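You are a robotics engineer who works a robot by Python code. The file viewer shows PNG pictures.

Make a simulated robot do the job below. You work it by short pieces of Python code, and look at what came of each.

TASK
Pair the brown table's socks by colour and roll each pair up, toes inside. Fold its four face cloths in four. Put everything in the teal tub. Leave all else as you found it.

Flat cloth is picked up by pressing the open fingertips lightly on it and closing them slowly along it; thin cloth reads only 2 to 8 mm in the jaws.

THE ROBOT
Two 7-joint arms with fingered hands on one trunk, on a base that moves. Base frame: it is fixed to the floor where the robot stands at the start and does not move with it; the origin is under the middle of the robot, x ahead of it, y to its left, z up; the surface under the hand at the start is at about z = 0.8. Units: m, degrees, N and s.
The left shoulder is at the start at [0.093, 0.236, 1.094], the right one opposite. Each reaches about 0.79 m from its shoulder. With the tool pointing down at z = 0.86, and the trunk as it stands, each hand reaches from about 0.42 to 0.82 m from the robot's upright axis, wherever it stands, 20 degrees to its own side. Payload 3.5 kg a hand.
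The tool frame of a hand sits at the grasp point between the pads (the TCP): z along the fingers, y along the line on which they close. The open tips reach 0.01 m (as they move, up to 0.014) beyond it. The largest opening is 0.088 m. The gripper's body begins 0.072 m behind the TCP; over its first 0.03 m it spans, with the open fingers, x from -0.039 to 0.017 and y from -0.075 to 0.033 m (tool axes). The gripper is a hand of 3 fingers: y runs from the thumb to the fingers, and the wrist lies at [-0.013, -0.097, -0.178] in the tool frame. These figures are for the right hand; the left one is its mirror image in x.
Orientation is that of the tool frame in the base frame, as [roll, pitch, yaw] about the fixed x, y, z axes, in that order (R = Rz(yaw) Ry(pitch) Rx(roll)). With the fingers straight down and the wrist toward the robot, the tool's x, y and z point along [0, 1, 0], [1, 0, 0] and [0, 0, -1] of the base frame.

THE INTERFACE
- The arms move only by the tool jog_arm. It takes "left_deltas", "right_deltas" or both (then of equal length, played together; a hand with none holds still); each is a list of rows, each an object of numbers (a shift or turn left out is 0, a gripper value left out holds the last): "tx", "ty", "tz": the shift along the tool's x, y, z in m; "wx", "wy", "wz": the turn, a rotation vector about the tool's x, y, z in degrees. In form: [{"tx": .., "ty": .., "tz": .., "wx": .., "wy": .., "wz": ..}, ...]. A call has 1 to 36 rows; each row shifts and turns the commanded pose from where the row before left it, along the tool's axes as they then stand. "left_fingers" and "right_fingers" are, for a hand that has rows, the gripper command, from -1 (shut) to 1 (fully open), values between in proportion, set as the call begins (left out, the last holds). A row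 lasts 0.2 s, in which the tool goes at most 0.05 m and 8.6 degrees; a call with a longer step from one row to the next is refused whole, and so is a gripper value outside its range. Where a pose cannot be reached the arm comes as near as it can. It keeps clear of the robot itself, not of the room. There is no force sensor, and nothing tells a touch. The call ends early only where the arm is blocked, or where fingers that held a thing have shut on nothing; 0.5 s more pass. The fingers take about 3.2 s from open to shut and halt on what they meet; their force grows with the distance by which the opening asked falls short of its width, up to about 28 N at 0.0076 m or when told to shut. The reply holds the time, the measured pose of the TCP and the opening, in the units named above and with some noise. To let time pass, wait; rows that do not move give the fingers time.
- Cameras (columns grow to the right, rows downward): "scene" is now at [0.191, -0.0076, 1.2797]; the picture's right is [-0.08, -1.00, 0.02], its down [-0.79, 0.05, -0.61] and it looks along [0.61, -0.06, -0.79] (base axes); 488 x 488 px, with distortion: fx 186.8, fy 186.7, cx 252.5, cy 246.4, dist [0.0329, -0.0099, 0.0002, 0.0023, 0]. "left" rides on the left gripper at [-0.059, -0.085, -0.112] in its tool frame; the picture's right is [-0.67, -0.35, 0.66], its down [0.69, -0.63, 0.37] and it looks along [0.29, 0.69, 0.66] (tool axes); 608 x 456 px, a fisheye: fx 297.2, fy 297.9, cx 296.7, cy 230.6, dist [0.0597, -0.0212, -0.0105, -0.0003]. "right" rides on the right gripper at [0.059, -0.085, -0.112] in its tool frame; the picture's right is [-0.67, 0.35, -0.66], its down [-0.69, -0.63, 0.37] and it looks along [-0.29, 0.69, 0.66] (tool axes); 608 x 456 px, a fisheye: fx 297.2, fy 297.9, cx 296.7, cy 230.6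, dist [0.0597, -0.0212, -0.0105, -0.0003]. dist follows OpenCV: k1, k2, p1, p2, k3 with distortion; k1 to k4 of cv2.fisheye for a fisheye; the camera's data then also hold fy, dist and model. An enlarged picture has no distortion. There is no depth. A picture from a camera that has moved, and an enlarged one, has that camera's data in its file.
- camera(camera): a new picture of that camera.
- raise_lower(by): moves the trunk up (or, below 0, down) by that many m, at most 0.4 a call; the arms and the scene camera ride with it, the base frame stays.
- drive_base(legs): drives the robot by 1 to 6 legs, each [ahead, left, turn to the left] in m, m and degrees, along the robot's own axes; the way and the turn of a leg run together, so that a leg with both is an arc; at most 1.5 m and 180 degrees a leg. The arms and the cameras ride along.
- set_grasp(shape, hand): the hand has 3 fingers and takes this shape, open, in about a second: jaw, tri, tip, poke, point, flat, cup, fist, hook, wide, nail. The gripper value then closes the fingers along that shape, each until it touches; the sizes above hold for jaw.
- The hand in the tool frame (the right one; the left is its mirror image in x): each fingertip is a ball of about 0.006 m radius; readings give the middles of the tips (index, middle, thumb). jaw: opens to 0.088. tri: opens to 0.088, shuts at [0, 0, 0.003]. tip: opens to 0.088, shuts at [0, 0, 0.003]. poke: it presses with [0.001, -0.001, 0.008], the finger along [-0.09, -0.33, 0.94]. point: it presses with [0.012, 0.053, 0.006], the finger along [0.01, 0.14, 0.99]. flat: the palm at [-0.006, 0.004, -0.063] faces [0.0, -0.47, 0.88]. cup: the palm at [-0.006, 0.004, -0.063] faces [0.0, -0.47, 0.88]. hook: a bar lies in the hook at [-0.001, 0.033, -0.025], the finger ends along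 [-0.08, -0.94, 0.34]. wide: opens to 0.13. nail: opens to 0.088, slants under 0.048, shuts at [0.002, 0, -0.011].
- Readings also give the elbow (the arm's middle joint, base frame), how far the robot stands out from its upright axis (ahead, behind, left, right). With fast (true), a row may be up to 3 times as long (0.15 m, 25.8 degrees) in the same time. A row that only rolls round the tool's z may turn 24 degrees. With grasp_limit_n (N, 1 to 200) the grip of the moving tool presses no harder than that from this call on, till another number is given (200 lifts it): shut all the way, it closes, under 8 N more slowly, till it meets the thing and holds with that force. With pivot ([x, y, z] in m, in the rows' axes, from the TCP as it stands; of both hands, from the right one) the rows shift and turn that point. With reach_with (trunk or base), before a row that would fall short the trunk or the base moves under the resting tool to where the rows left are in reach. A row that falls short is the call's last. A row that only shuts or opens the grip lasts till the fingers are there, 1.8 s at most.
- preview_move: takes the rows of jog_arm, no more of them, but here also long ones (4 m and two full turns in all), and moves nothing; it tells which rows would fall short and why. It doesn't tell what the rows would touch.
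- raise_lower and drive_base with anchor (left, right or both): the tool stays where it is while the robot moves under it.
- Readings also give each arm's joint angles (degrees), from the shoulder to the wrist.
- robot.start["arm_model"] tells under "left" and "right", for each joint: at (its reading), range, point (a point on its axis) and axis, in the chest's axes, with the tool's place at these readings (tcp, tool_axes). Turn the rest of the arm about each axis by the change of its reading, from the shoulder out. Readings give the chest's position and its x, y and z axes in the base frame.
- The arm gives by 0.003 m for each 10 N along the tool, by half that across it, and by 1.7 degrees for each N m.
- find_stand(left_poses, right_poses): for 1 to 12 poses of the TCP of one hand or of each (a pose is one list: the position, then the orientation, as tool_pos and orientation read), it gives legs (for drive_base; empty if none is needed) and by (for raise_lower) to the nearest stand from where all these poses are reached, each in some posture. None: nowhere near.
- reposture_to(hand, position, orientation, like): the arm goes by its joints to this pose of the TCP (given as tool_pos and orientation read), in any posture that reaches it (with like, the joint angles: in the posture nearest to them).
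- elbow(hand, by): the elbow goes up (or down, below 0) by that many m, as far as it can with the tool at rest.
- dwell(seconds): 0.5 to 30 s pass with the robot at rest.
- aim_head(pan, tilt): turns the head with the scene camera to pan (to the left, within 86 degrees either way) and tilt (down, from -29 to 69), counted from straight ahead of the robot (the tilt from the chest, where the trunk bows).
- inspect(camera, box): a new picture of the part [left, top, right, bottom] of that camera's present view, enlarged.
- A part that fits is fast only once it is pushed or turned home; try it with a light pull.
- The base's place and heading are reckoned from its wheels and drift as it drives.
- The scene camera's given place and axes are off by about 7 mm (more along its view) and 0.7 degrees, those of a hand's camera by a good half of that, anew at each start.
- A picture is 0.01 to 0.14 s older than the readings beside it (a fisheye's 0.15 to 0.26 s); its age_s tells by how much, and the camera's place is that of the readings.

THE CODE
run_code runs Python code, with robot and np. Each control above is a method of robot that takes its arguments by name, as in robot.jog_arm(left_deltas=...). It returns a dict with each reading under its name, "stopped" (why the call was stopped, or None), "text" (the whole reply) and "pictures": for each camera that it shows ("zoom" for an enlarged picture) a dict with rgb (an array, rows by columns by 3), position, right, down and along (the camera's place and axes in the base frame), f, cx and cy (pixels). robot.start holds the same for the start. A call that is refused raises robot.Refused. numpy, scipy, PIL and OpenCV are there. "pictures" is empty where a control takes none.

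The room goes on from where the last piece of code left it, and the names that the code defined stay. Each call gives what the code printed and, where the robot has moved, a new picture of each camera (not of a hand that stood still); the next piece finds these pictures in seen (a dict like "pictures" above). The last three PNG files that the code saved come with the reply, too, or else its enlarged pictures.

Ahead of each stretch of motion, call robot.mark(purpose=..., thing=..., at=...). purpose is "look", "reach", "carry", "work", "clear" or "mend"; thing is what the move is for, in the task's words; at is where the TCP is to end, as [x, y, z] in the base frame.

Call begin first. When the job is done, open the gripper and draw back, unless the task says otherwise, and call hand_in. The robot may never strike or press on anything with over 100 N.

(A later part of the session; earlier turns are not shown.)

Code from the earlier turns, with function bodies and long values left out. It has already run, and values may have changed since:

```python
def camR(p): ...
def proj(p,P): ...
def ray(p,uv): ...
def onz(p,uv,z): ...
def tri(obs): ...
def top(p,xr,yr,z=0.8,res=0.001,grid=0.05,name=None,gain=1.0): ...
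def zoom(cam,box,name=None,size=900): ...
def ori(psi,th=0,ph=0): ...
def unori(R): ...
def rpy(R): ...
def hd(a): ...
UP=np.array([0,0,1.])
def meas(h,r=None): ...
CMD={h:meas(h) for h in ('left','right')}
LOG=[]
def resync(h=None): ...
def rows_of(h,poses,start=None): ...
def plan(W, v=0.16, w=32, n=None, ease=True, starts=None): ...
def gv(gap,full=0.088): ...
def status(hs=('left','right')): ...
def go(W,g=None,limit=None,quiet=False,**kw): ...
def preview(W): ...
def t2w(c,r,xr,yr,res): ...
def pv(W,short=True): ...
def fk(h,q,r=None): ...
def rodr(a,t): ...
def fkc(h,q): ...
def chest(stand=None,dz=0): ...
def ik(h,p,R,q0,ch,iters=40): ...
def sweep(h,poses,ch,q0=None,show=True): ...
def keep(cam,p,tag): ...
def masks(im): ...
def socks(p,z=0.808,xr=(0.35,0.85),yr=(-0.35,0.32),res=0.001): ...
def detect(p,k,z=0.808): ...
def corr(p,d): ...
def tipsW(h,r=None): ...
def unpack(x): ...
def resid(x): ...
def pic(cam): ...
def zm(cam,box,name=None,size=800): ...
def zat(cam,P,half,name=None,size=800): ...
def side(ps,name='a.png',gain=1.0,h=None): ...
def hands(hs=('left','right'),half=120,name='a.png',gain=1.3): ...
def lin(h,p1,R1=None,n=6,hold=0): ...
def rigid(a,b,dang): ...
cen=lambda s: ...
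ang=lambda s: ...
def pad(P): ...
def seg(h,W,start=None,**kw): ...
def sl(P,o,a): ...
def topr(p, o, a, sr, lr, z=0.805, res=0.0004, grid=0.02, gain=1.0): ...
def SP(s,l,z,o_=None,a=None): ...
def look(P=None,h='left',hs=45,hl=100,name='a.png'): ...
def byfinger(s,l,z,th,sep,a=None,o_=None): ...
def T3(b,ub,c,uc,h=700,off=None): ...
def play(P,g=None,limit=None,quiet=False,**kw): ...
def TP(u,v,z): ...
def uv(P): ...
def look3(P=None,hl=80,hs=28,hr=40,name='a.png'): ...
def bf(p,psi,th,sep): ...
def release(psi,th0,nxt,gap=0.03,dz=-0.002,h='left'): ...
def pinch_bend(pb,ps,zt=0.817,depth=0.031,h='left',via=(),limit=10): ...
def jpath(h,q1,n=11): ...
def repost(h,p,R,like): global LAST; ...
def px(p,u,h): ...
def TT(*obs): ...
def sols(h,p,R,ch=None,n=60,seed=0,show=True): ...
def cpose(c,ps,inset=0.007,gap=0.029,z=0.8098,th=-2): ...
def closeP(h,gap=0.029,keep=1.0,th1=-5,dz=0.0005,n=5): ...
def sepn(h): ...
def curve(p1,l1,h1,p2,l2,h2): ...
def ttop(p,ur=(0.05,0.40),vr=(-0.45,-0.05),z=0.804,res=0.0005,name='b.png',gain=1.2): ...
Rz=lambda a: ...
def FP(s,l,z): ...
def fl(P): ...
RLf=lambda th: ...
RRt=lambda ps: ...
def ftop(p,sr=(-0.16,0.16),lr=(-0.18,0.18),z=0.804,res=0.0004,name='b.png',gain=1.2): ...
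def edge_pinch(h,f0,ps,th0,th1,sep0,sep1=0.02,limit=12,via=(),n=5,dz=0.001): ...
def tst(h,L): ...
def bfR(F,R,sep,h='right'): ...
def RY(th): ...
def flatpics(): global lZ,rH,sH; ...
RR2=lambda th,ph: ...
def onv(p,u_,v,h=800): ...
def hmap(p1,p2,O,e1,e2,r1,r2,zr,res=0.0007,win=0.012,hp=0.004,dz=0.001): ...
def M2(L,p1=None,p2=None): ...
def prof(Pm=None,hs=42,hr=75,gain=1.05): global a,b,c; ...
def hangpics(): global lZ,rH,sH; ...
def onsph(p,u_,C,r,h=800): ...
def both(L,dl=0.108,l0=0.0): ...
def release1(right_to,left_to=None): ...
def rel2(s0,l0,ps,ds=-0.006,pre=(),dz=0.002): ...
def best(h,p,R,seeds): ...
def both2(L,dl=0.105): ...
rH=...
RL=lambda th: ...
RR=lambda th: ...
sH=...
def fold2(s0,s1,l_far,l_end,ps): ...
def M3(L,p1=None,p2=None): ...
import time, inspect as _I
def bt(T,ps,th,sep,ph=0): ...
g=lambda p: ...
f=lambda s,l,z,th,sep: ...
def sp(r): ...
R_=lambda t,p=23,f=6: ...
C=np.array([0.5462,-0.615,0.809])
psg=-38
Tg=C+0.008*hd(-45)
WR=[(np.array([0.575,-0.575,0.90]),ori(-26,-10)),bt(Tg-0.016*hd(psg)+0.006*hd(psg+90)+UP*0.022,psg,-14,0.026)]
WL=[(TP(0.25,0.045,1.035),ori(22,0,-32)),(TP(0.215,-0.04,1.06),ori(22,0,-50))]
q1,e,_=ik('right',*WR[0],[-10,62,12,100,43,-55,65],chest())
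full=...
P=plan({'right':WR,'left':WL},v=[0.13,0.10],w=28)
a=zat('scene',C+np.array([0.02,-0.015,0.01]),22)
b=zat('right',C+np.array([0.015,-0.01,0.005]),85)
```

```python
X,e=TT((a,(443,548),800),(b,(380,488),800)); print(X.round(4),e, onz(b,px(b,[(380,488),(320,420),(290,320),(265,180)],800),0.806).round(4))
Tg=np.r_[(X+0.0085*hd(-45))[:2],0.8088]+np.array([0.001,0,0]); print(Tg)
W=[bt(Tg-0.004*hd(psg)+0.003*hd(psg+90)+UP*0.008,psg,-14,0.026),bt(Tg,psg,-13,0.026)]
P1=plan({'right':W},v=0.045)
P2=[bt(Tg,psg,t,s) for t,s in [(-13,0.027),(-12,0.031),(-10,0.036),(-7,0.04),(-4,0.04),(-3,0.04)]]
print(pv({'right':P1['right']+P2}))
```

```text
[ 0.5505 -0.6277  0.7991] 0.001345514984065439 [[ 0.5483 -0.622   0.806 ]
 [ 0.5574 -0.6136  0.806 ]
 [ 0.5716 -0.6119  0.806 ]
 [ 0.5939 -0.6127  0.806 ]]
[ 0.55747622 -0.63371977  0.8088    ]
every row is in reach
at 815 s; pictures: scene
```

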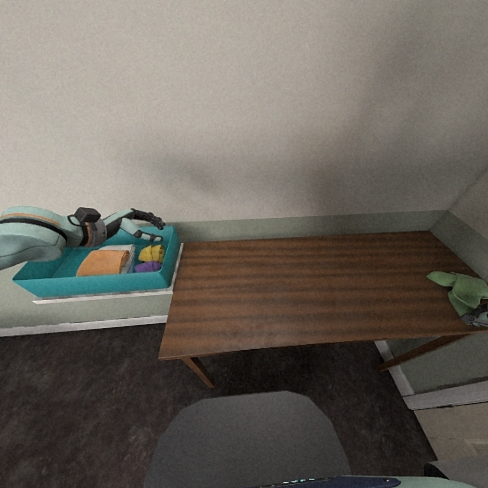

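```python
Tg=np.array([0.5542,-0.6225,0.8088])
W=[bt(Tg-0.004*hd(psg)+0.003*hd(psg+90)+UP*0.008,psg,-14,0.026),bt(Tg,psg,-13,0.026)]
ok=go({'right':W},v=0.045,quiet=True)
if ok:
    P2=[bt(Tg,psg,t,s) for t,s in [(-13,0.028),(-12,0.032),(-10,0.037),(-7,0.04),(-4,0.04),(-3,0.04)]]
    play({'right':P2},g={'right':gv(0.027)})
b=zat('right',C+np.array([0.02,-0.015,0.005]),100); side([g(b)],'a.png',1.0,h=800)
print(tipsW('right').round(4))
```

```text
right pos [ 0.5688 -0.6354  0.8136] ypr [-38.1  -3.3  -0.1] err mm [-1.  -0.7  0.8] deg 0.3 gap 0.0251 tips [[0.0049, 0.0197, 0.0045], [-0.0089, 0.0187, 0.0034], [0.0, -0.0202, 0.0039]] elb [0.31, -0.533, 1.218] q [40, 102, -92, 87, 26, -23, 127]
t 817.9 stopped None
wall 8 s
[[ 0.5875 -0.6438  0.8102]
 [ 0.5782 -0.654   0.8113]
 [ 0.5531 -0.6231  0.8085]]
at 818 s; pictures: scene, right, a.png
```

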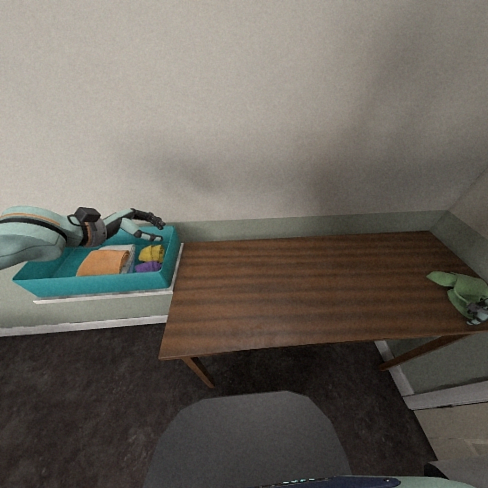

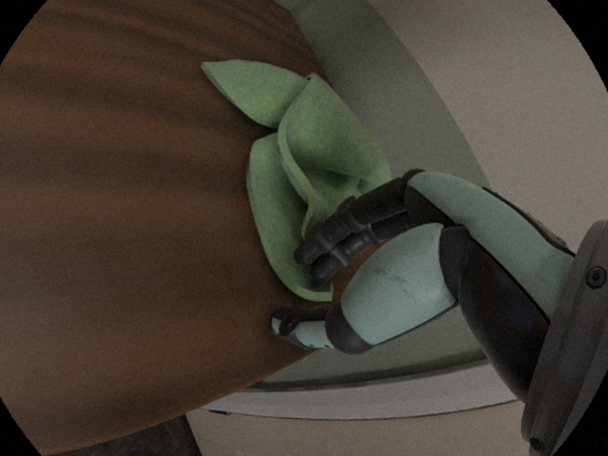

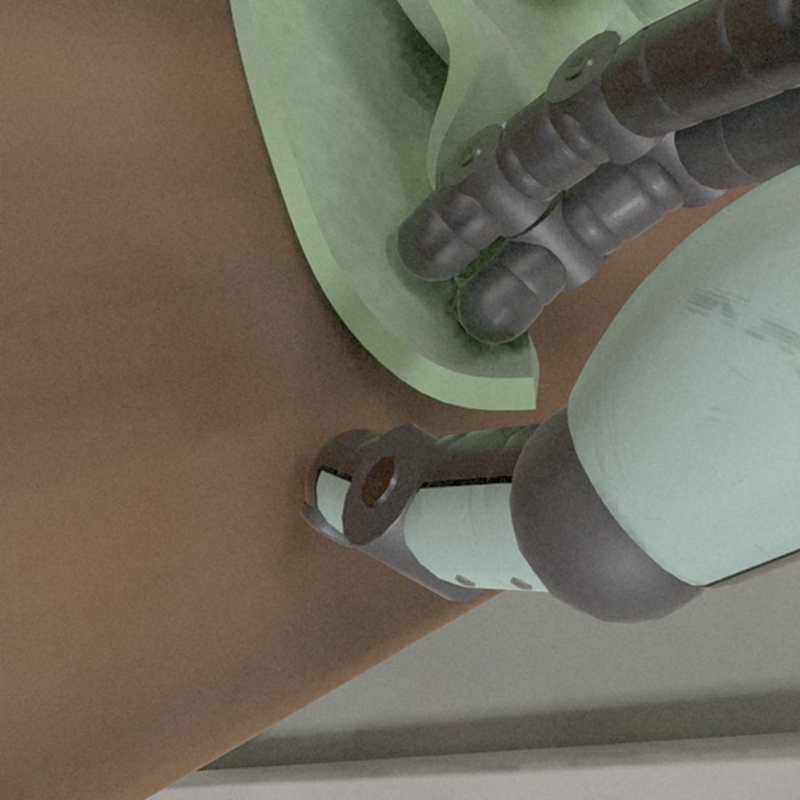

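```python
a=zat('scene',np.array([0.575,-0.64,0.815]),16); side([g(a),g(b)],'a.png',1.0,h=800)
p,R=meas('right')
for nm,u in [('tip',(535,392)),('e1',(460,392)),('e2',(400,368)),('e3',(345,310)),('e4',(300,220))]:
    print(nm,[(z,((onz(b,px(b,[u],800),z)[0]-p)@R).round(3).tolist()) for z in (0.805,0.815,0.825)])
```

```text
tip [(0.805, [-0.028, 0.018, 0.01]), (0.815, [-0.02, 0.009, -0.001]), (0.825, [-0.012, -0.001, -0.011])]
e1 [(0.805, [-0.014, 0.007, 0.009]), (0.815, [-0.007, -0.002, -0.001]), (0.825, [0.0, -0.01, -0.012])]
e2 [(0.805, [-0.002, 0.002, 0.009]), (0.815, [0.004, -0.006, -0.002]), (0.825, [0.01, -0.014, -0.012])]
e3 [(0.805, [0.01, 0.003, 0.009]), (0.815, [0.015, -0.005, -0.002]), (0.825, [0.02, -0.013, -0.012])]
e4 [(0.805, [0.023, 0.009, 0.009]), (0.815, [0.027, 0.001, -0.001]), (0.825, [0.03, -0.008, -0.012])]
at 818 s; pictures: a.png
```

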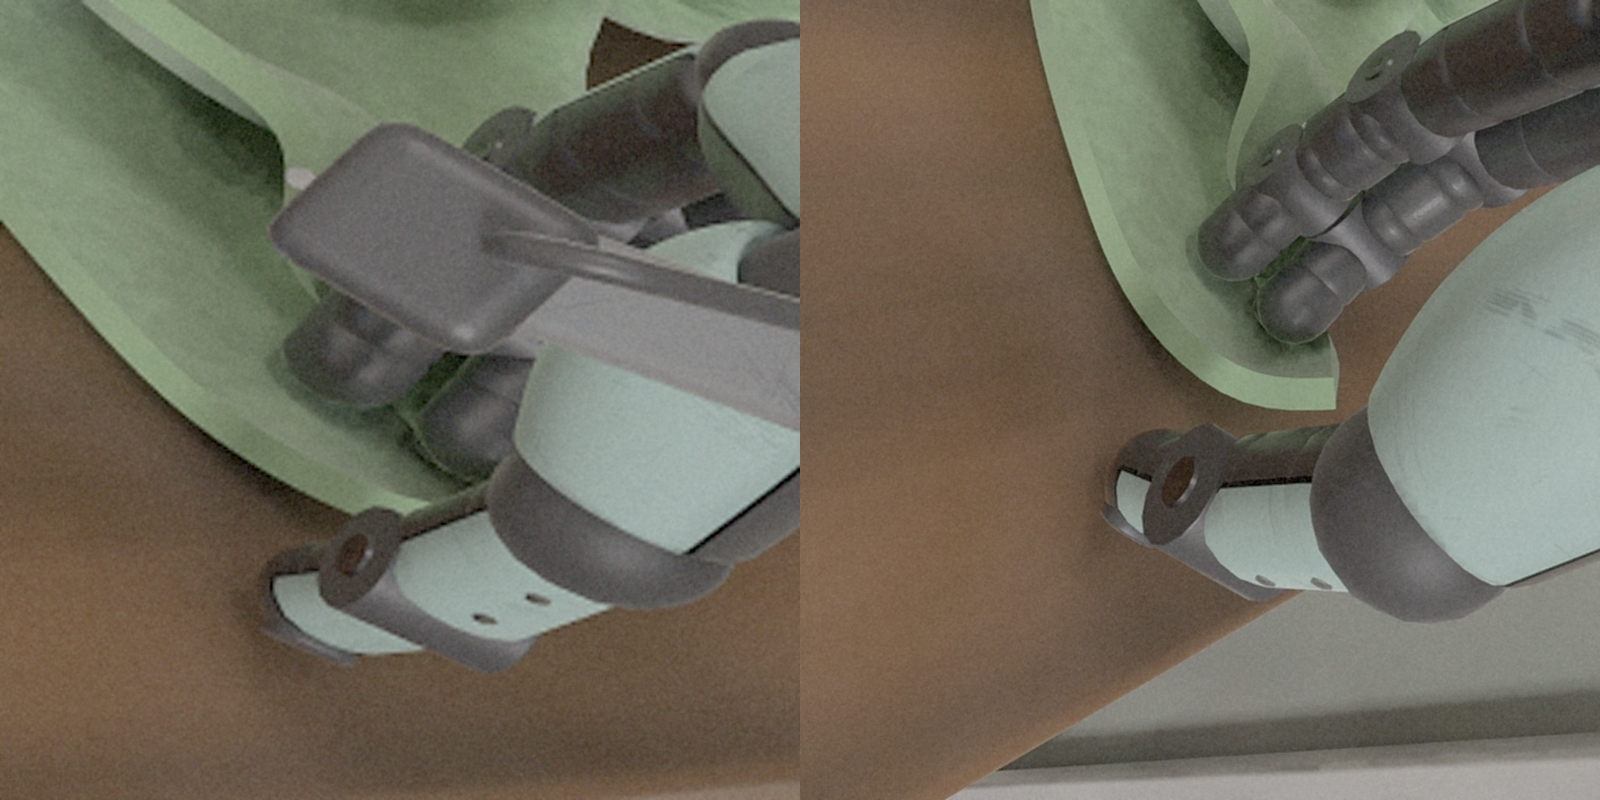

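```python
p0,Ra=CMD['right']; F0=p0+Ra@np.array([-0.002,0.02,0.003]); print(F0)
P=[bfR(F0+UP*dz,ori(ps_,t),s) for ps_,t,s,dz in [(-36,-5,0.038,0),(-33,-7,0.033,0),(-30,-9,0.028,0),(-28,-11,0.022,0.0005),(-27,-13,0.017,0.001),(-27,-14,0.014,0.002),(-27,-14,0.014,0.002)]]
play({'right':P},g={'right':-1},limit=12); print(sepn('right'))
b=zat('right',meas('right')[0],80); side([g(b)],'a.png',1.0,h=800)
```

```text
[ 0.58444591 -0.64866873  0.81089344]
right pos [ 0.5768 -0.6442  0.814 ] ypr [-27.2 -14.   -0.2] err mm [-1.9 -0.7 -0.1] deg 0.3 gap 0.0 tips [[0.0055, 0.0033, 0.0037], [-0.0087, 0.0038, 0.0038], [-0.0004, -0.0093, 0.0024]] elb [0.297, -0.539, 1.204] q [21, 100, -76, 86, -20, -26, 164]
t 819.8 stopped None
wall 10 s
(array([14. , 15.6]), 0.0)
at 820 s; pictures: scene, right, a.png
```

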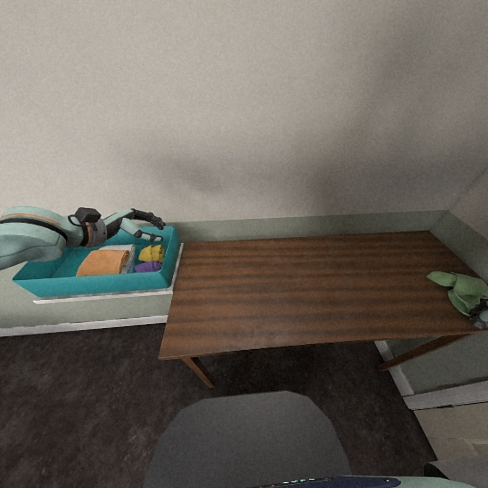

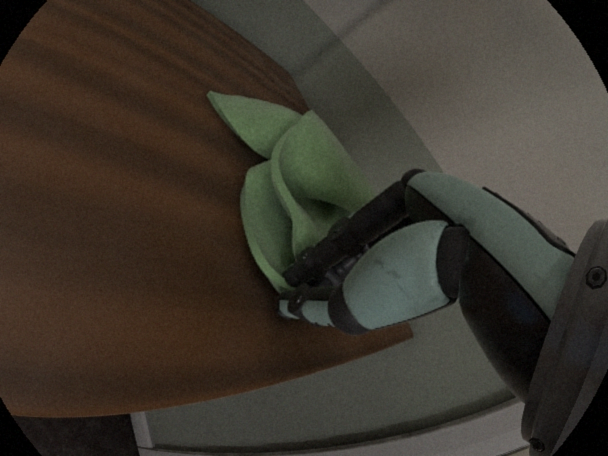

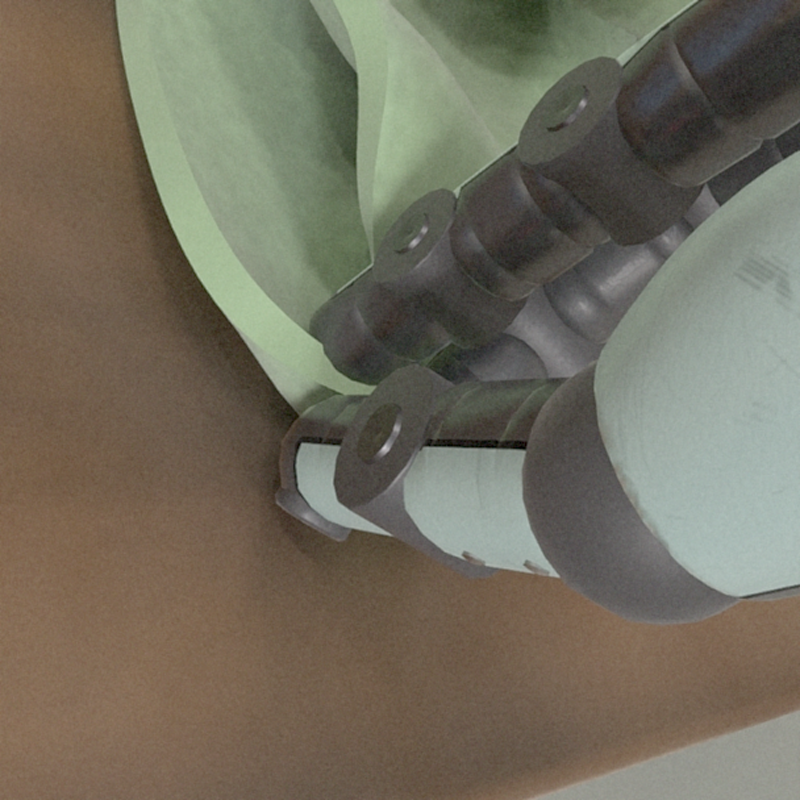

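```python
robot.mark(purpose='carry',thing='green face cloth',at=[float(x) for x in TP(0.26,-0.27,1.175)])
W=[(np.array([0.583,-0.645,0.84]),ori(-24,-8)),(np.array([0.61,-0.635,0.93]),ori(-15,-2))]
W2=[(np.array([0.65,-0.56,1.06]),ori(-2,-4)),(np.array([0.66,-0.30,1.16]),ori(14,-8)),(TP(0.26,-0.27,1.175),ori(30,-10))]
P=plan({'right':W},v=[0.07,0.12]); r=pv({'right':P['right']+W2}); print(r[:300])
sweep('right',W+W2,chest())
if r.startswith('every'):
    play(P); print(sepn('right'))
    b=zat('right',meas('right')[0]-UP*0.03,130); side([g(b)],'a.png',1.0,h=700)
```

```text
right hand would fall short: row 10 (row 10: joint 2 at its end (1 is at the shoulder); short by 0.111 m and 5.0 degrees; another posture of the arm reaches the last pose; with reach_with the robot looks for a place from which the rows are in reach)
r [ 0.583 -0.645  0.84 ] [-24.  -8.  -0.] err 0.000 [-2, 101, -44, 83, 12, -11, 119] elb [ 0.28 -0.54  1.21] wr [ 0.47 -0.61  1.  ]
r [ 0.61  -0.635  0.93 ] [-15.  -2.   0.] err 0.000 [-47, 122, -8, 77, 15, 13, 118] elb [ 0.32 -0.5   1.29] wr [ 0.51 -0.62  1.1 ]
r [ 0.65 -0.56  1.06] [-2. -4.  0.] err 0.000 [-14, 135, -30, 84, 0, 26, 125] elb [ 0.31 -0.46  1.36] wr [ 0.54 -0.57  1.23]
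r [ 0.66 -0.3   1.16] [14. -8. -0.] err 0.041 [-3, 147, -12, 107, -13, 19, 156] elb [ 0.29 -0.41  1.42] wr [ 0.55 -0.37  1.29]
r [0.64  0.052 1.175] [ 30. -10.   0.] err 0.238 [-16, 147, 19, 105, 33, 5, 147] elb [ 0.33 -0.39  1.41] wr [ 0.56 -0.25  1.32]
at 820 s; pictures: scene
```

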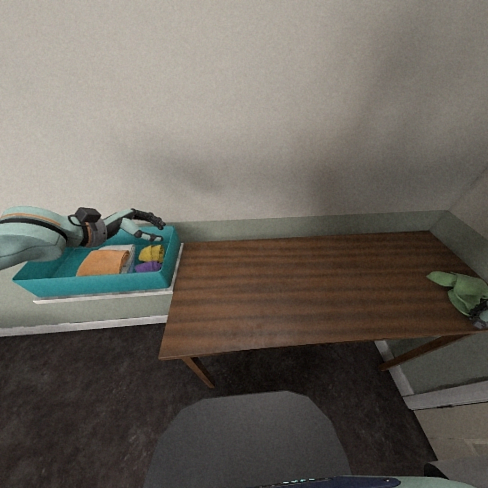

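```python
P=plan({'right':[(np.array([0.583,-0.643,0.845]),ori(-26,-9))]},v=0.06); r=pv(P); print(r[:200])
if r.startswith('every'):
    play(P); print(sepn('right'))
    if sepn('right')[0].max()>12.5:
        LAST=robot.elbow(hand='right',by=-0.17); status(['right']); print(LAST['text'][:150]); print(sepn('right'))
    b=zat('right',meas('right')[0],100); side([g(b)],'a.png',1.0,h=700)
    print(pv({'right':[(np.array([0.61,-0.635,0.93]),ori(-15,-6))]+W2}))
```

```text
every row is in reach
right pos [ 0.5816 -0.6436  0.8446] ypr [-25.9  -9.2  -0.1] err mm [-1.4 -0.6 -0.4] deg 0.2 gap 0.0 tips [[0.0019, 0.0021, 0.0034], [-0.0081, 0.0026, 0.0041], [-0.0004, -0.0093, 0.0024]] elb [0.294, -0.536, 1.23] q [26, 105, -79, 87, -11, -16, 150]
t 821.3 stopped None
wall 5 s
(array([11.7, 14.3]), 0.0)
right pos [ 0.5816 -0.6438  0.8446] ypr [-25.9  -9.1  -0.1] err mm [-1.4 -0.8 -0.4] deg 0.2 gap 0.0 tips [[0.0019, 0.0021, 0.0034], [-0.0081, 0.0026, 0.0041], [-0.0004, -0.0093, 0.0024]] elb [0.204, -0.554, 1.122] q [-26, 77, 9, 84, 56, -32, 56]
t 823.4 stopped None
clock: 823.4
left_tool_pos: [0.544, 0.2666, 1.0604]
left_orientation: [180.0, 50.1, 111.9]
left_finger_gap: 0.0362
left_shape: jaw
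left_fingertips: [[
(array([11.7, 14.3]), 0.0)
every row is in reach
at 823 s; pictures: scene, right, a.png
```

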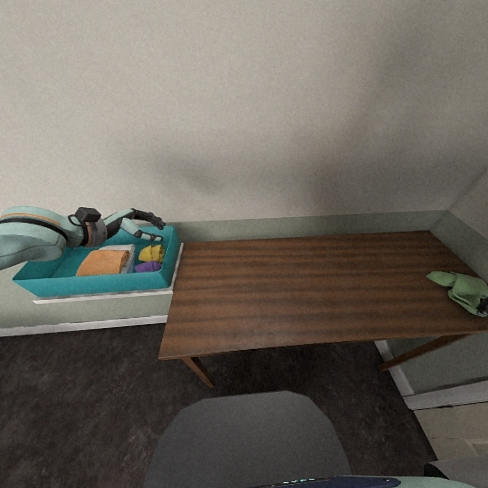

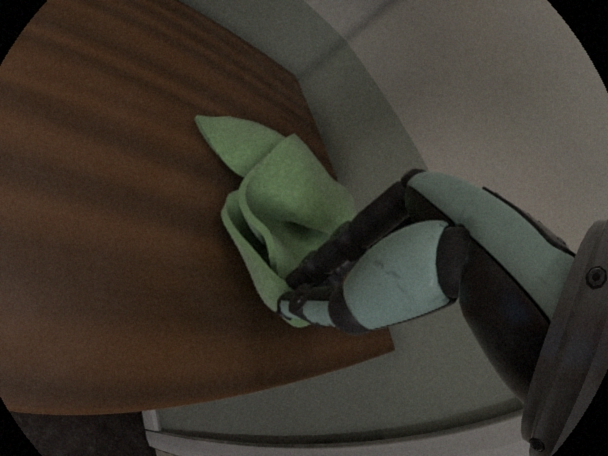

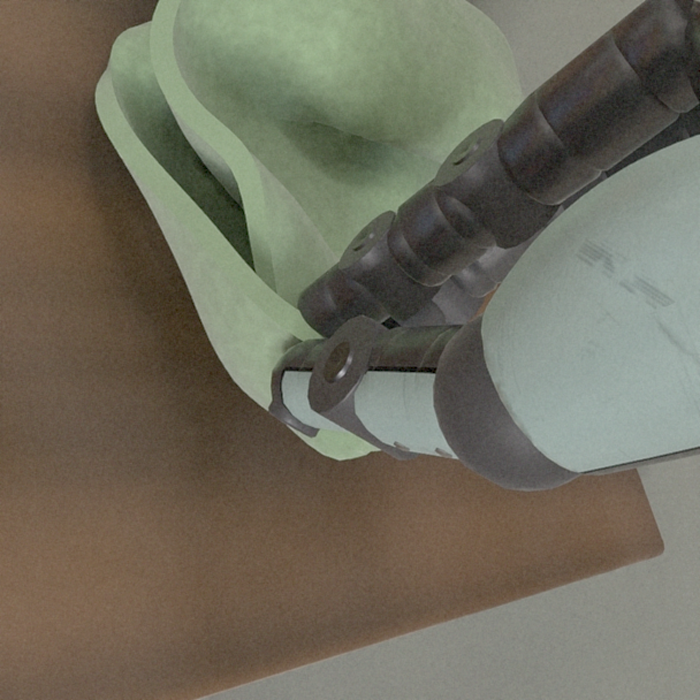

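```python
W=[(np.array([0.615,-0.635,0.93]),ori(-16,-8)),(np.array([0.655,-0.56,1.07]),ori(-2,-9)),(np.array([0.665,-0.30,1.165]),ori(16,-10)),(TP(0.26,-0.27,1.18),ori(34,-10))]
P=plan({'right':W},v=[0.1,0.16,0.2,0.17],w=30); r=pv(P); print(r[:200],len(P['right']))
if r.startswith('every'):
    play(P); print(sepn('right'))
```

```text
every row is in reach 29
right pos [0.64   0.0532 1.1786] ypr [34.1 -9.9 -0.4] err mm [-0.1  0.8 -1.4] deg 0.4 gap 0.0 tips [[0.0019, 0.0021, 0.0034], [-0.0073, 0.0023, 0.0029], [0.0002, -0.0096, 0.0033]] elb [0.5119, -0.283, 1.207] q [89, 43, -44, 101, 92, -106, 81]
t 831.0 stopped None
wall 27 s
(array([11.8, 14.1]), 0.0)
at 831 s; pictures: scene, right
```

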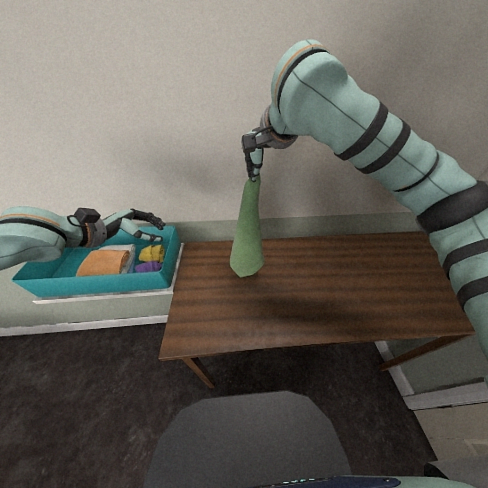

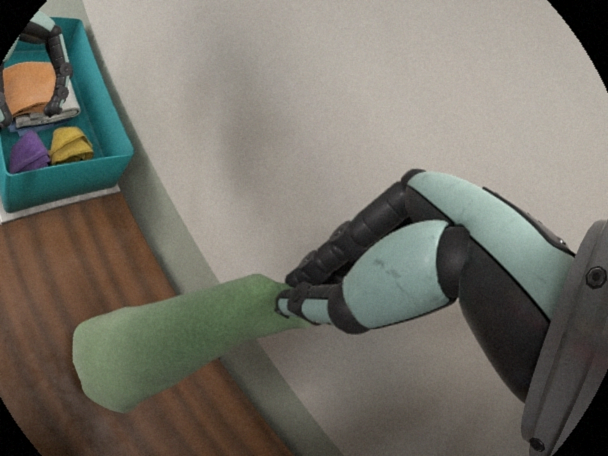

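```python
hangpics()
```

```text
at 833 s; pictures: a.png, b.png
```

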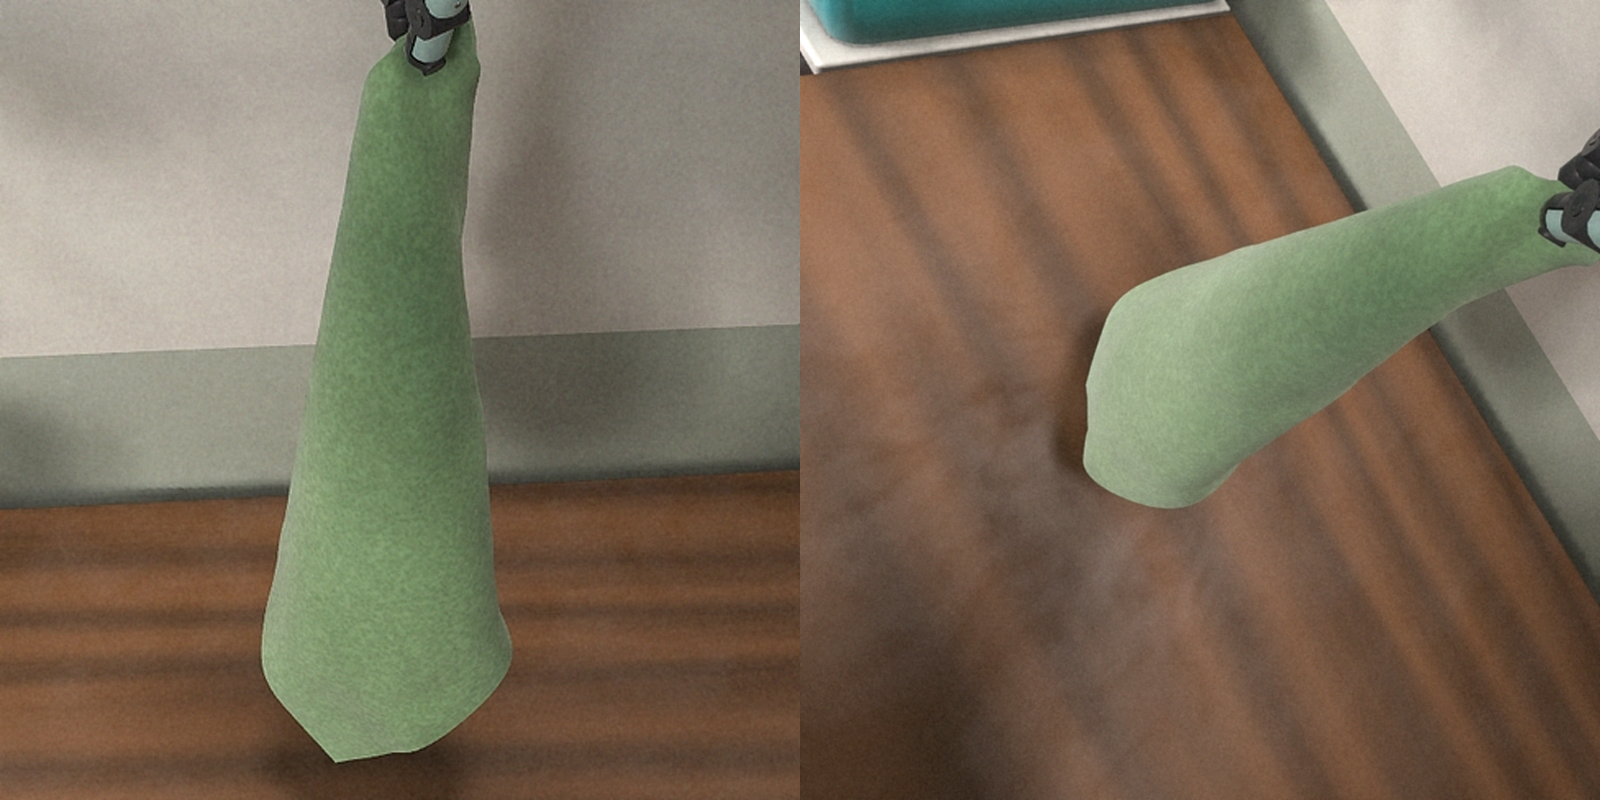

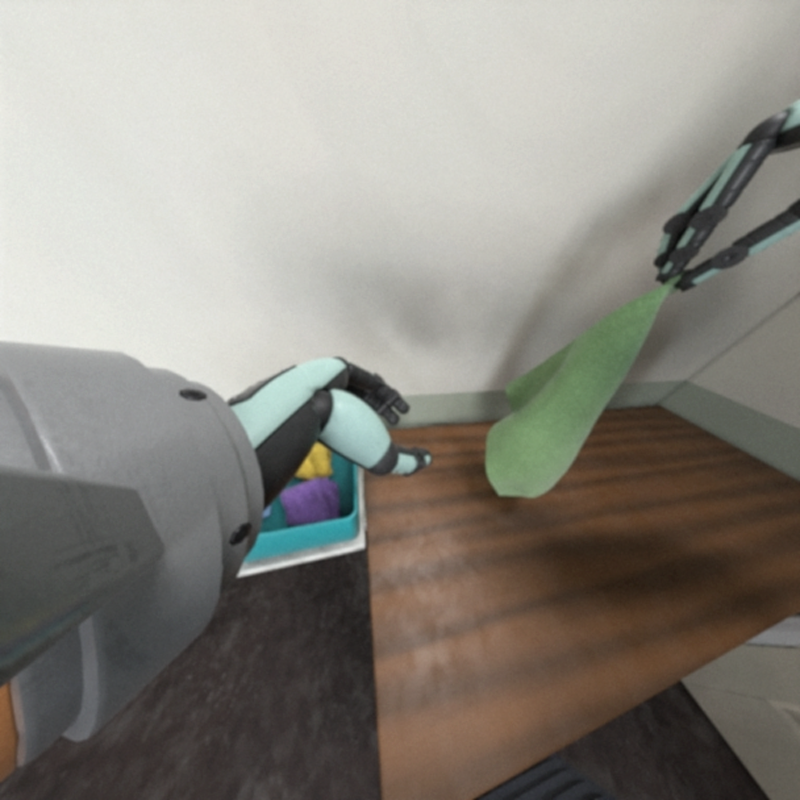

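```python
robot.mark(purpose='work',thing='green face cloth',at=[float(x) for x in TP(0.24,-0.285,1.18)])
W=[(TP(0.262,-0.278,1.18),ori(80,-10,-40)),(TP(0.238,-0.287,1.18),ori(135,-10,-46))]
P=plan({'right':W},v=0.1,w=30); r=pv(P); print(r[:200],len(P['right']))
sweep('right',W+[(TP(0.224,-0.29,1.18),ori(155,-10,-46))],chest())
if r.startswith('every'):
    play(P); print(sepn('right'))
```

```text
every row is in reach 20
r [0.644 0.045 1.18 ] [ 80. -10. -40.] err 0.000 [82, 47, -42, 111, 77, -87, 24] elb [ 0.51 -0.31  1.18] wr [ 0.52 -0.06  1.31]
r [0.622 0.031 1.18 ] [135. -10. -46.] err 0.000 [67, 40, -17, 95, 127, -91, -50] elb [ 0.49 -0.31  1.11] wr [ 0.62 -0.14  1.29]
r [0.609 0.025 1.18 ] [155. -10. -46.] err 0.000 [70, 31, -11, 81, 147, -117, -54] elb [ 0.5  -0.27  1.1 ] wr [ 0.67 -0.13  1.29]
right pos [0.6222 0.0307 1.1792] ypr [134.6  -9.8 -45.9] err mm [-0.3 -0.2 -0.8] deg 0.4 gap 0.0 tips [[0.0018, 0.0047, 0.004], [-0.0073, 0.0023, 0.0029], [0.0031, -0.0072, 0.0024]] elb [0.495, -0.334, 1.125] q [69, 45, -23, 96, 128, -83, -53]
t 837.9 stopped None
wall 15 s
(array([12.1, 14.1]), 0.0)
at 838 s; pictures: scene, right
```

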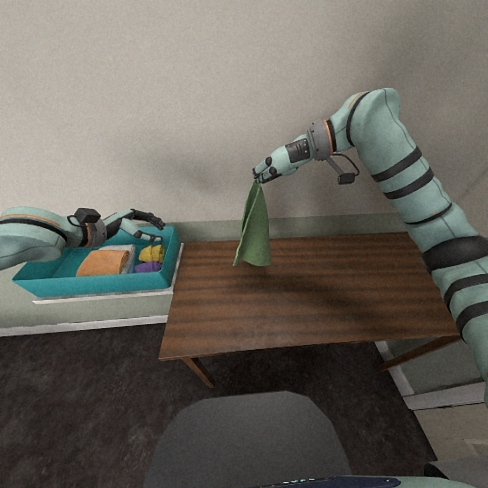

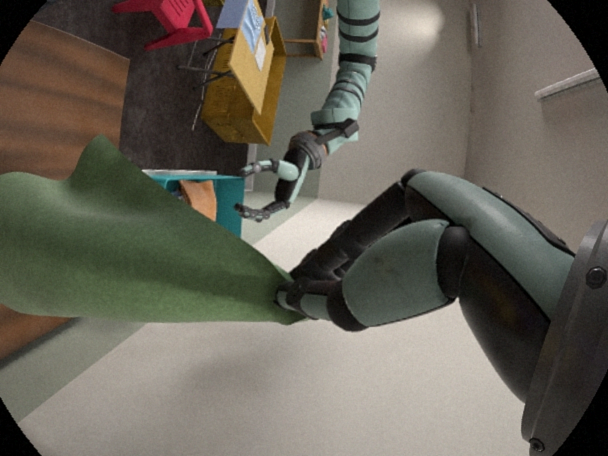

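```python
hangpics()
lZ=zat('left',meas('right')[0]-UP*0.21,75); side([lZ],'b.png',1.15,h=800)
```

```text
at 839 s; pictures: a.png, b.png
```

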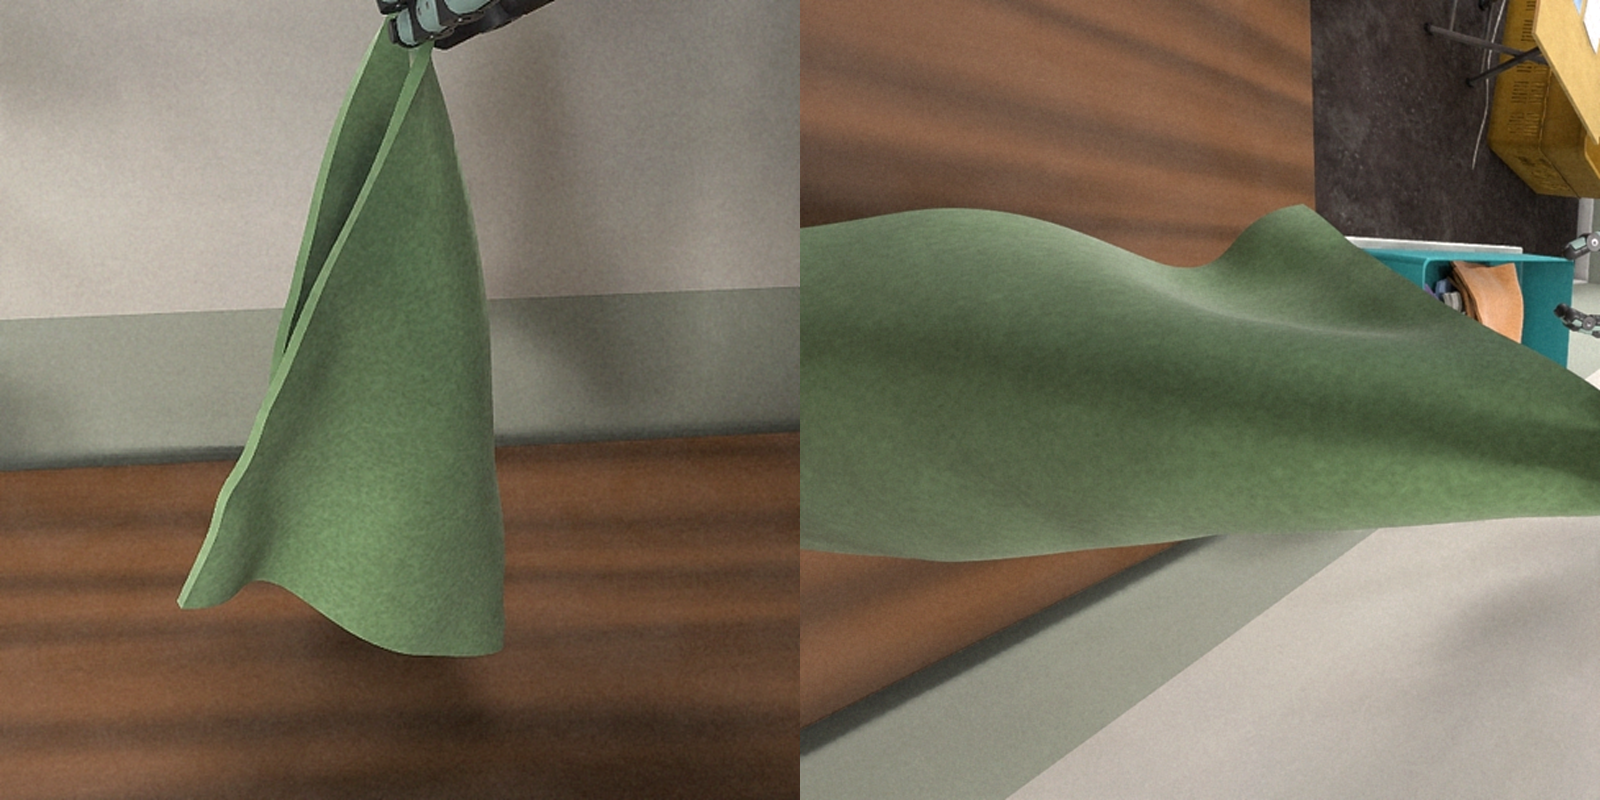

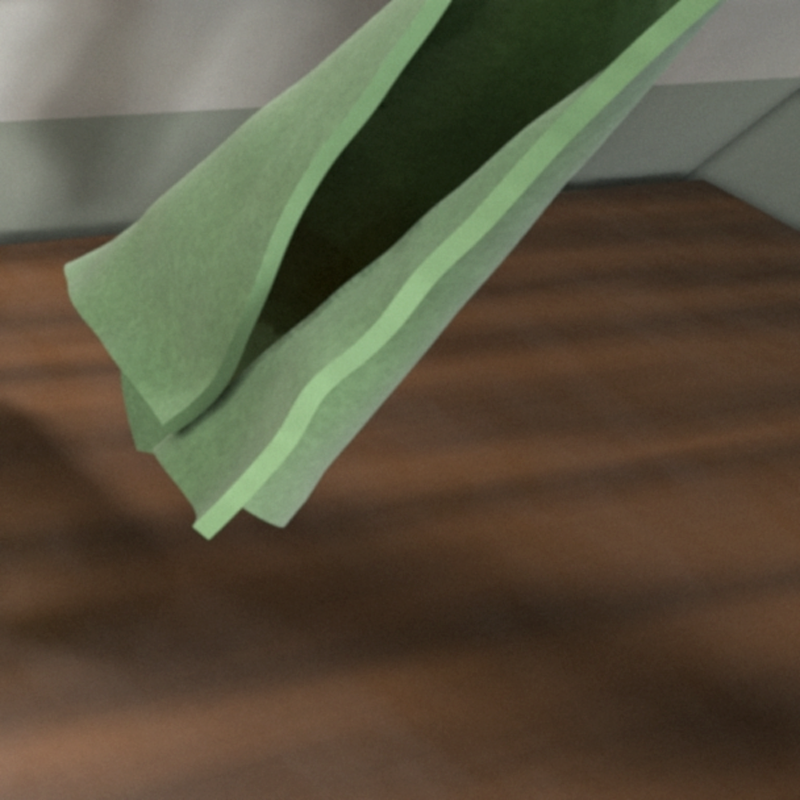

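```python
K,e=TT((sH,(181,603),800),(lZ,(203,532),800),(rH,(502,205),800)); print('K',K.round(4),uv(K),e)
se=curve(sH,[(200,560),(215,520),(226,490),(255,435),(285,360),(330,262)],800,lZ,[(203,532),(270,462),(320,385),(375,340),(420,283),(500,198),(570,120),(690,0)],800); print(se.round(3))
be=curve(sH,[(205,608),(230,599),(256,579),(285,586),(330,618),(400,653)],800,rH,[(502,205),(465,215),(435,248),(395,267),(350,260),(300,238),(230,215),(150,208)],800); print(be.round(3))
Pr=meas('right')[0]; print(np.linalg.norm(K-Pr))
for r_ in (0.235,0.245): print('other',onsph(lZ,(170,430),Pr,r_).round(3), 'fold',onsph(lZ,(66,268),Pr,r_+0.01).round(3))
print(np.round(lZ['position'],3))
for i in (183,184,205,206,207): 
    r=LOG[i]; pl,Rl=meas('left',r); print(i,pl.round(3),unori(Rl).round(0),np.round(r['left_joint angles']),sp(r),r['left_finger_gap'])
```

```text
K [0.5457 0.1055 0.9751] [[ 0.18  -0.197]] 0.001289265546203341
[[0.552 0.099 0.995 0.   ]
 [0.56  0.093 1.01  0.   ]
 [0.565 0.09  1.021 0.   ]
 [0.573 0.08  1.043 0.   ]
 [0.583 0.07  1.07  0.   ]
 [0.595 0.056 1.104 0.   ]]
[[0.551 0.098 0.969 0.   ]
 [0.575 0.095 0.946 0.   ]
 [0.576 0.084 0.959 0.   ]
 [0.584 0.074 0.947 0.   ]
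 [0.579 0.055 0.936 0.   ]
 [0.579 0.025 0.918 0.   ]]
0.230459264239061
other [0.594 0.075 0.95 ] fold [0.674 0.075 0.944]
other [0.603 0.063 0.937] fold [0.684 0.067 0.934]
[0.443 0.284 1.176]
183 [0.584 0.083 0.988] [ -6.   0. -68.] [ 47.  44. -44.  99. 104. -36.  48.] [44.8 45.1] 0.0305
184 [0.584 0.083 0.988] [ -6.   0. -68.] [ 47.  44. -44.  99. 104. -36.  48.] [13.4 15. ] 0.0
205 [0.616 0.088 0.998] [ 56.   0. -64.] [ 42.  21. -46. 117.  14. -96. 159.] [47.2 47.6] 0.0332
206 [0.644 0.069 0.982] [ 56.   0. -64.] [ 40.  13. -42. 107.   6. -88. 151.] [47.2 47.6] 0.0332
207 [0.644 0.069 0.982] [ 56.   0. -64.] [ 40.  13. -42. 107.   6. -88. 151.] [13.4 13.4] 0.0
at 839 s; pictures: none, as the robot has not moved
```

```python
dg=np.array([0.755,-0.57,0.32]); G=K+0.019*dg; RG=ori(43,0,-66); zG=RG[:,2]; print(G.round(4),zG.round(2))
W=[(G-0.085*zG+UP*0.01,ori(36,0,-61)),(G-0.04*zG,RG)]
sweep('left',W+[(G,RG)],chest())
P=plan({'left':W},v=[0.12,0.08],w=25); r=pv({'left':P['left']+[(G,RG)]}); print(r[:200])
if r.startswith('every'):
    robot.mark(purpose='reach',thing='green face cloth',at=[float(x) for x in G])
    play(P,g={'left':gv(0.032)})
    a=zat('scene',K,26); b=zat('left',K,90); side([a,b],'a.png',1.2,h=800)
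```

```text
[0.5601 0.0947 0.9811] [ 0.62 -0.67 -0.41]
l [0.507 0.151 1.026] [ 36.   0. -61.] err 0.000 [18, 24, -17, 141, 42, -87, 115] elb [0.16 0.34 0.91] wr [0.33 0.23 1.1 ]
l [0.535 0.121 0.997] [ 43.   0. -66.] err 0.000 [12, 7, -22, 133, 20, -76, 107] elb [0.14 0.25 0.88] wr [0.35 0.18 1.06]
l [0.56  0.095 0.981] [ 43.   0. -66.] err 0.000 [15, 5, -25, 126, 13, -72, 109] elb [0.16 0.24 0.88] wr [0.37 0.15 1.04]
every row is in reach
left pos [0.5349 0.1221 0.9975] ypr [ 43.1   0.1 -66. ] err mm [-0.2  0.7  0.1] deg 0.1 gap 0.0313 tips [[-0.0051, 0.0216, 0.0041], [0.0095, 0.0216, 0.0028], [0.0001, -0.0222, 0.0019]] elb [0.192, 0.396, 0.954] q [28, 38, -41, 135, 17, -80, 148]
t 841.3 stopped None
wall 6 s
at 842 s; pictures: scene, left, a.png
```

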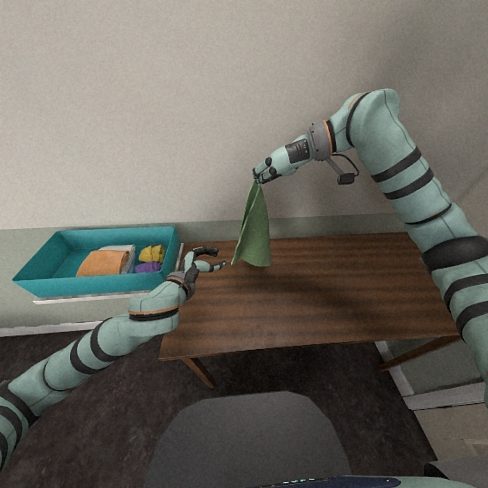

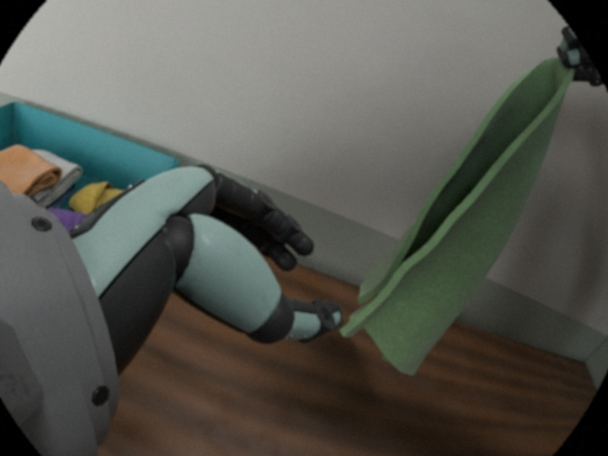

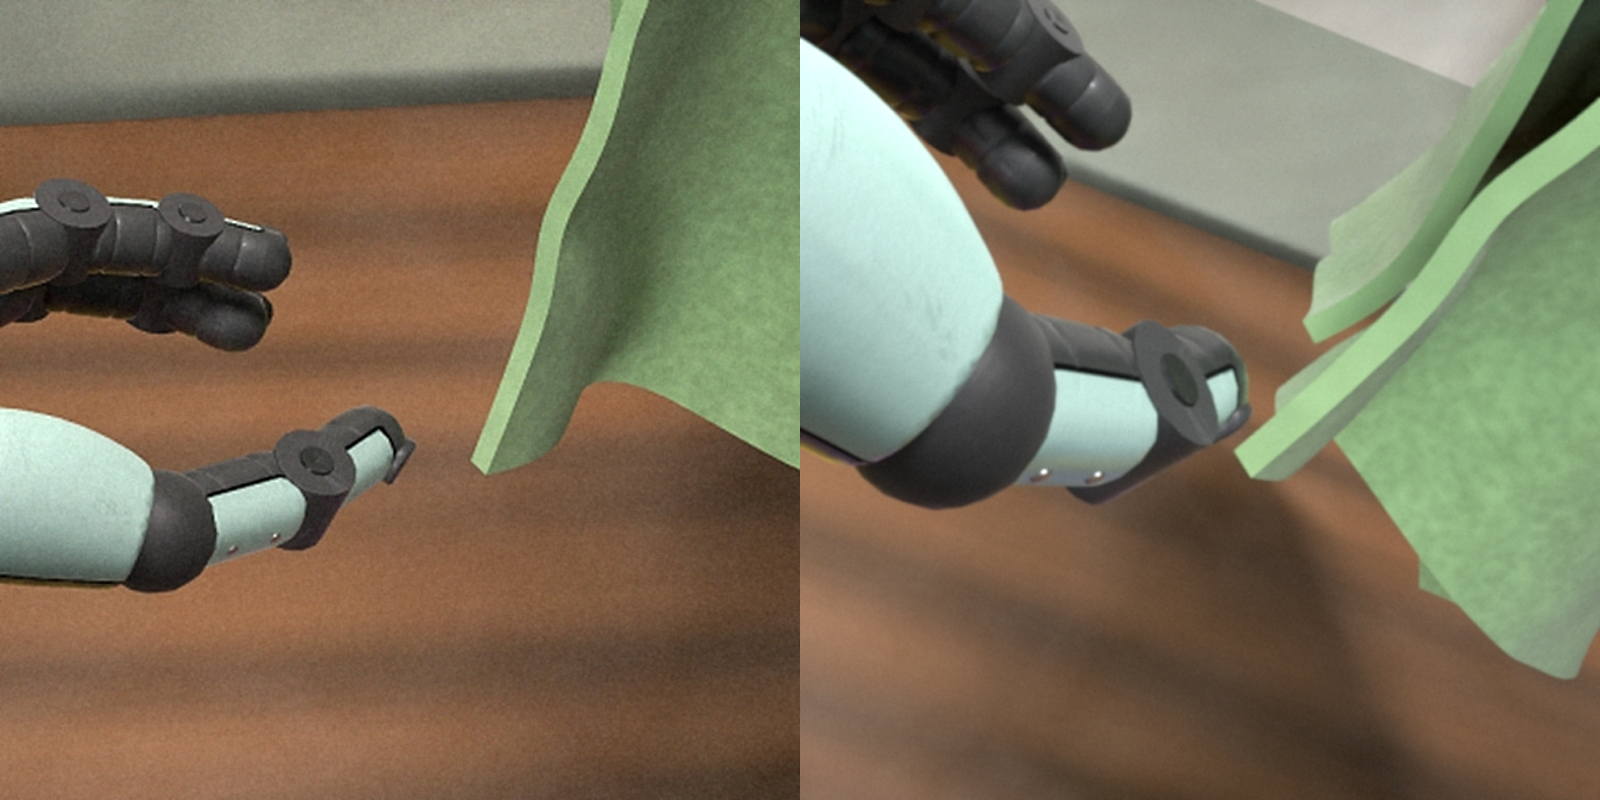

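```python
p,R=meas('left'); c=zat('right',K,60)
K2,e=TT((a,(478,467),800),(b,(445,465),800)); print(K2.round(4),e,((K2-p)@R).round(4))
print((proj(c,K2)*800/c['rgb'].shape[0]).round(0),(proj(c,tipsW('left'))*800/c['rgb'].shape[0]).round(0))
X,e=TT((a,(562,205),800),(b,(690,200),800)); print(X.round(4),e,((X-p)@R).round(4))
for nm,u in [('other',(512,330))]:
    for r_ in (0.235,0.245): X=onsph(b,u,Pr,r_); print(nm,X.round(3),((X-p)@R).round(3))
side([c],'a.png',1.2,h=700)
```

```text
[0.5355 0.0914 0.9732] 5.1688761853801885e-05 [ 0.0129 -0.0205  0.0308]
[[427. 388.]] [[669. 546.]
 [638. 526.]
 [594. 352.]]
[0.5621 0.0794 1.0147] 0.00023413629315847858 [-0.036  -0.0094  0.0384]
other [0.598 0.08  0.951] [0.013 0.017 0.086]
other [0.613 0.077 0.939] [0.018 0.026 0.103]
at 842 s; pictures: a.png
```

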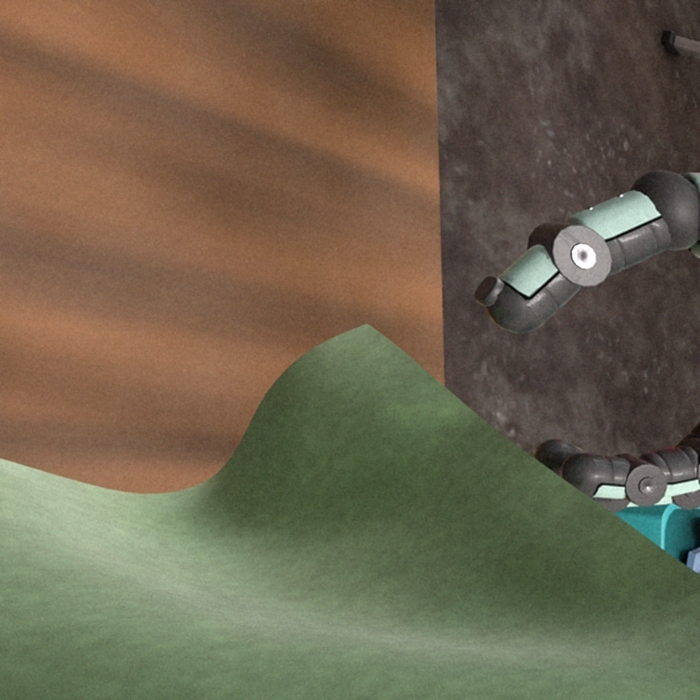

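```python
time.sleep(1.5)
a=zat('scene',K,26); b=zat('left',K,90); c=zat('right',K,60); side([a,b],'a.png',1.2,h=800); side([c],'b.png',1.2,h=800)
```

```text
at 842 s; pictures: a.png, b.png
```

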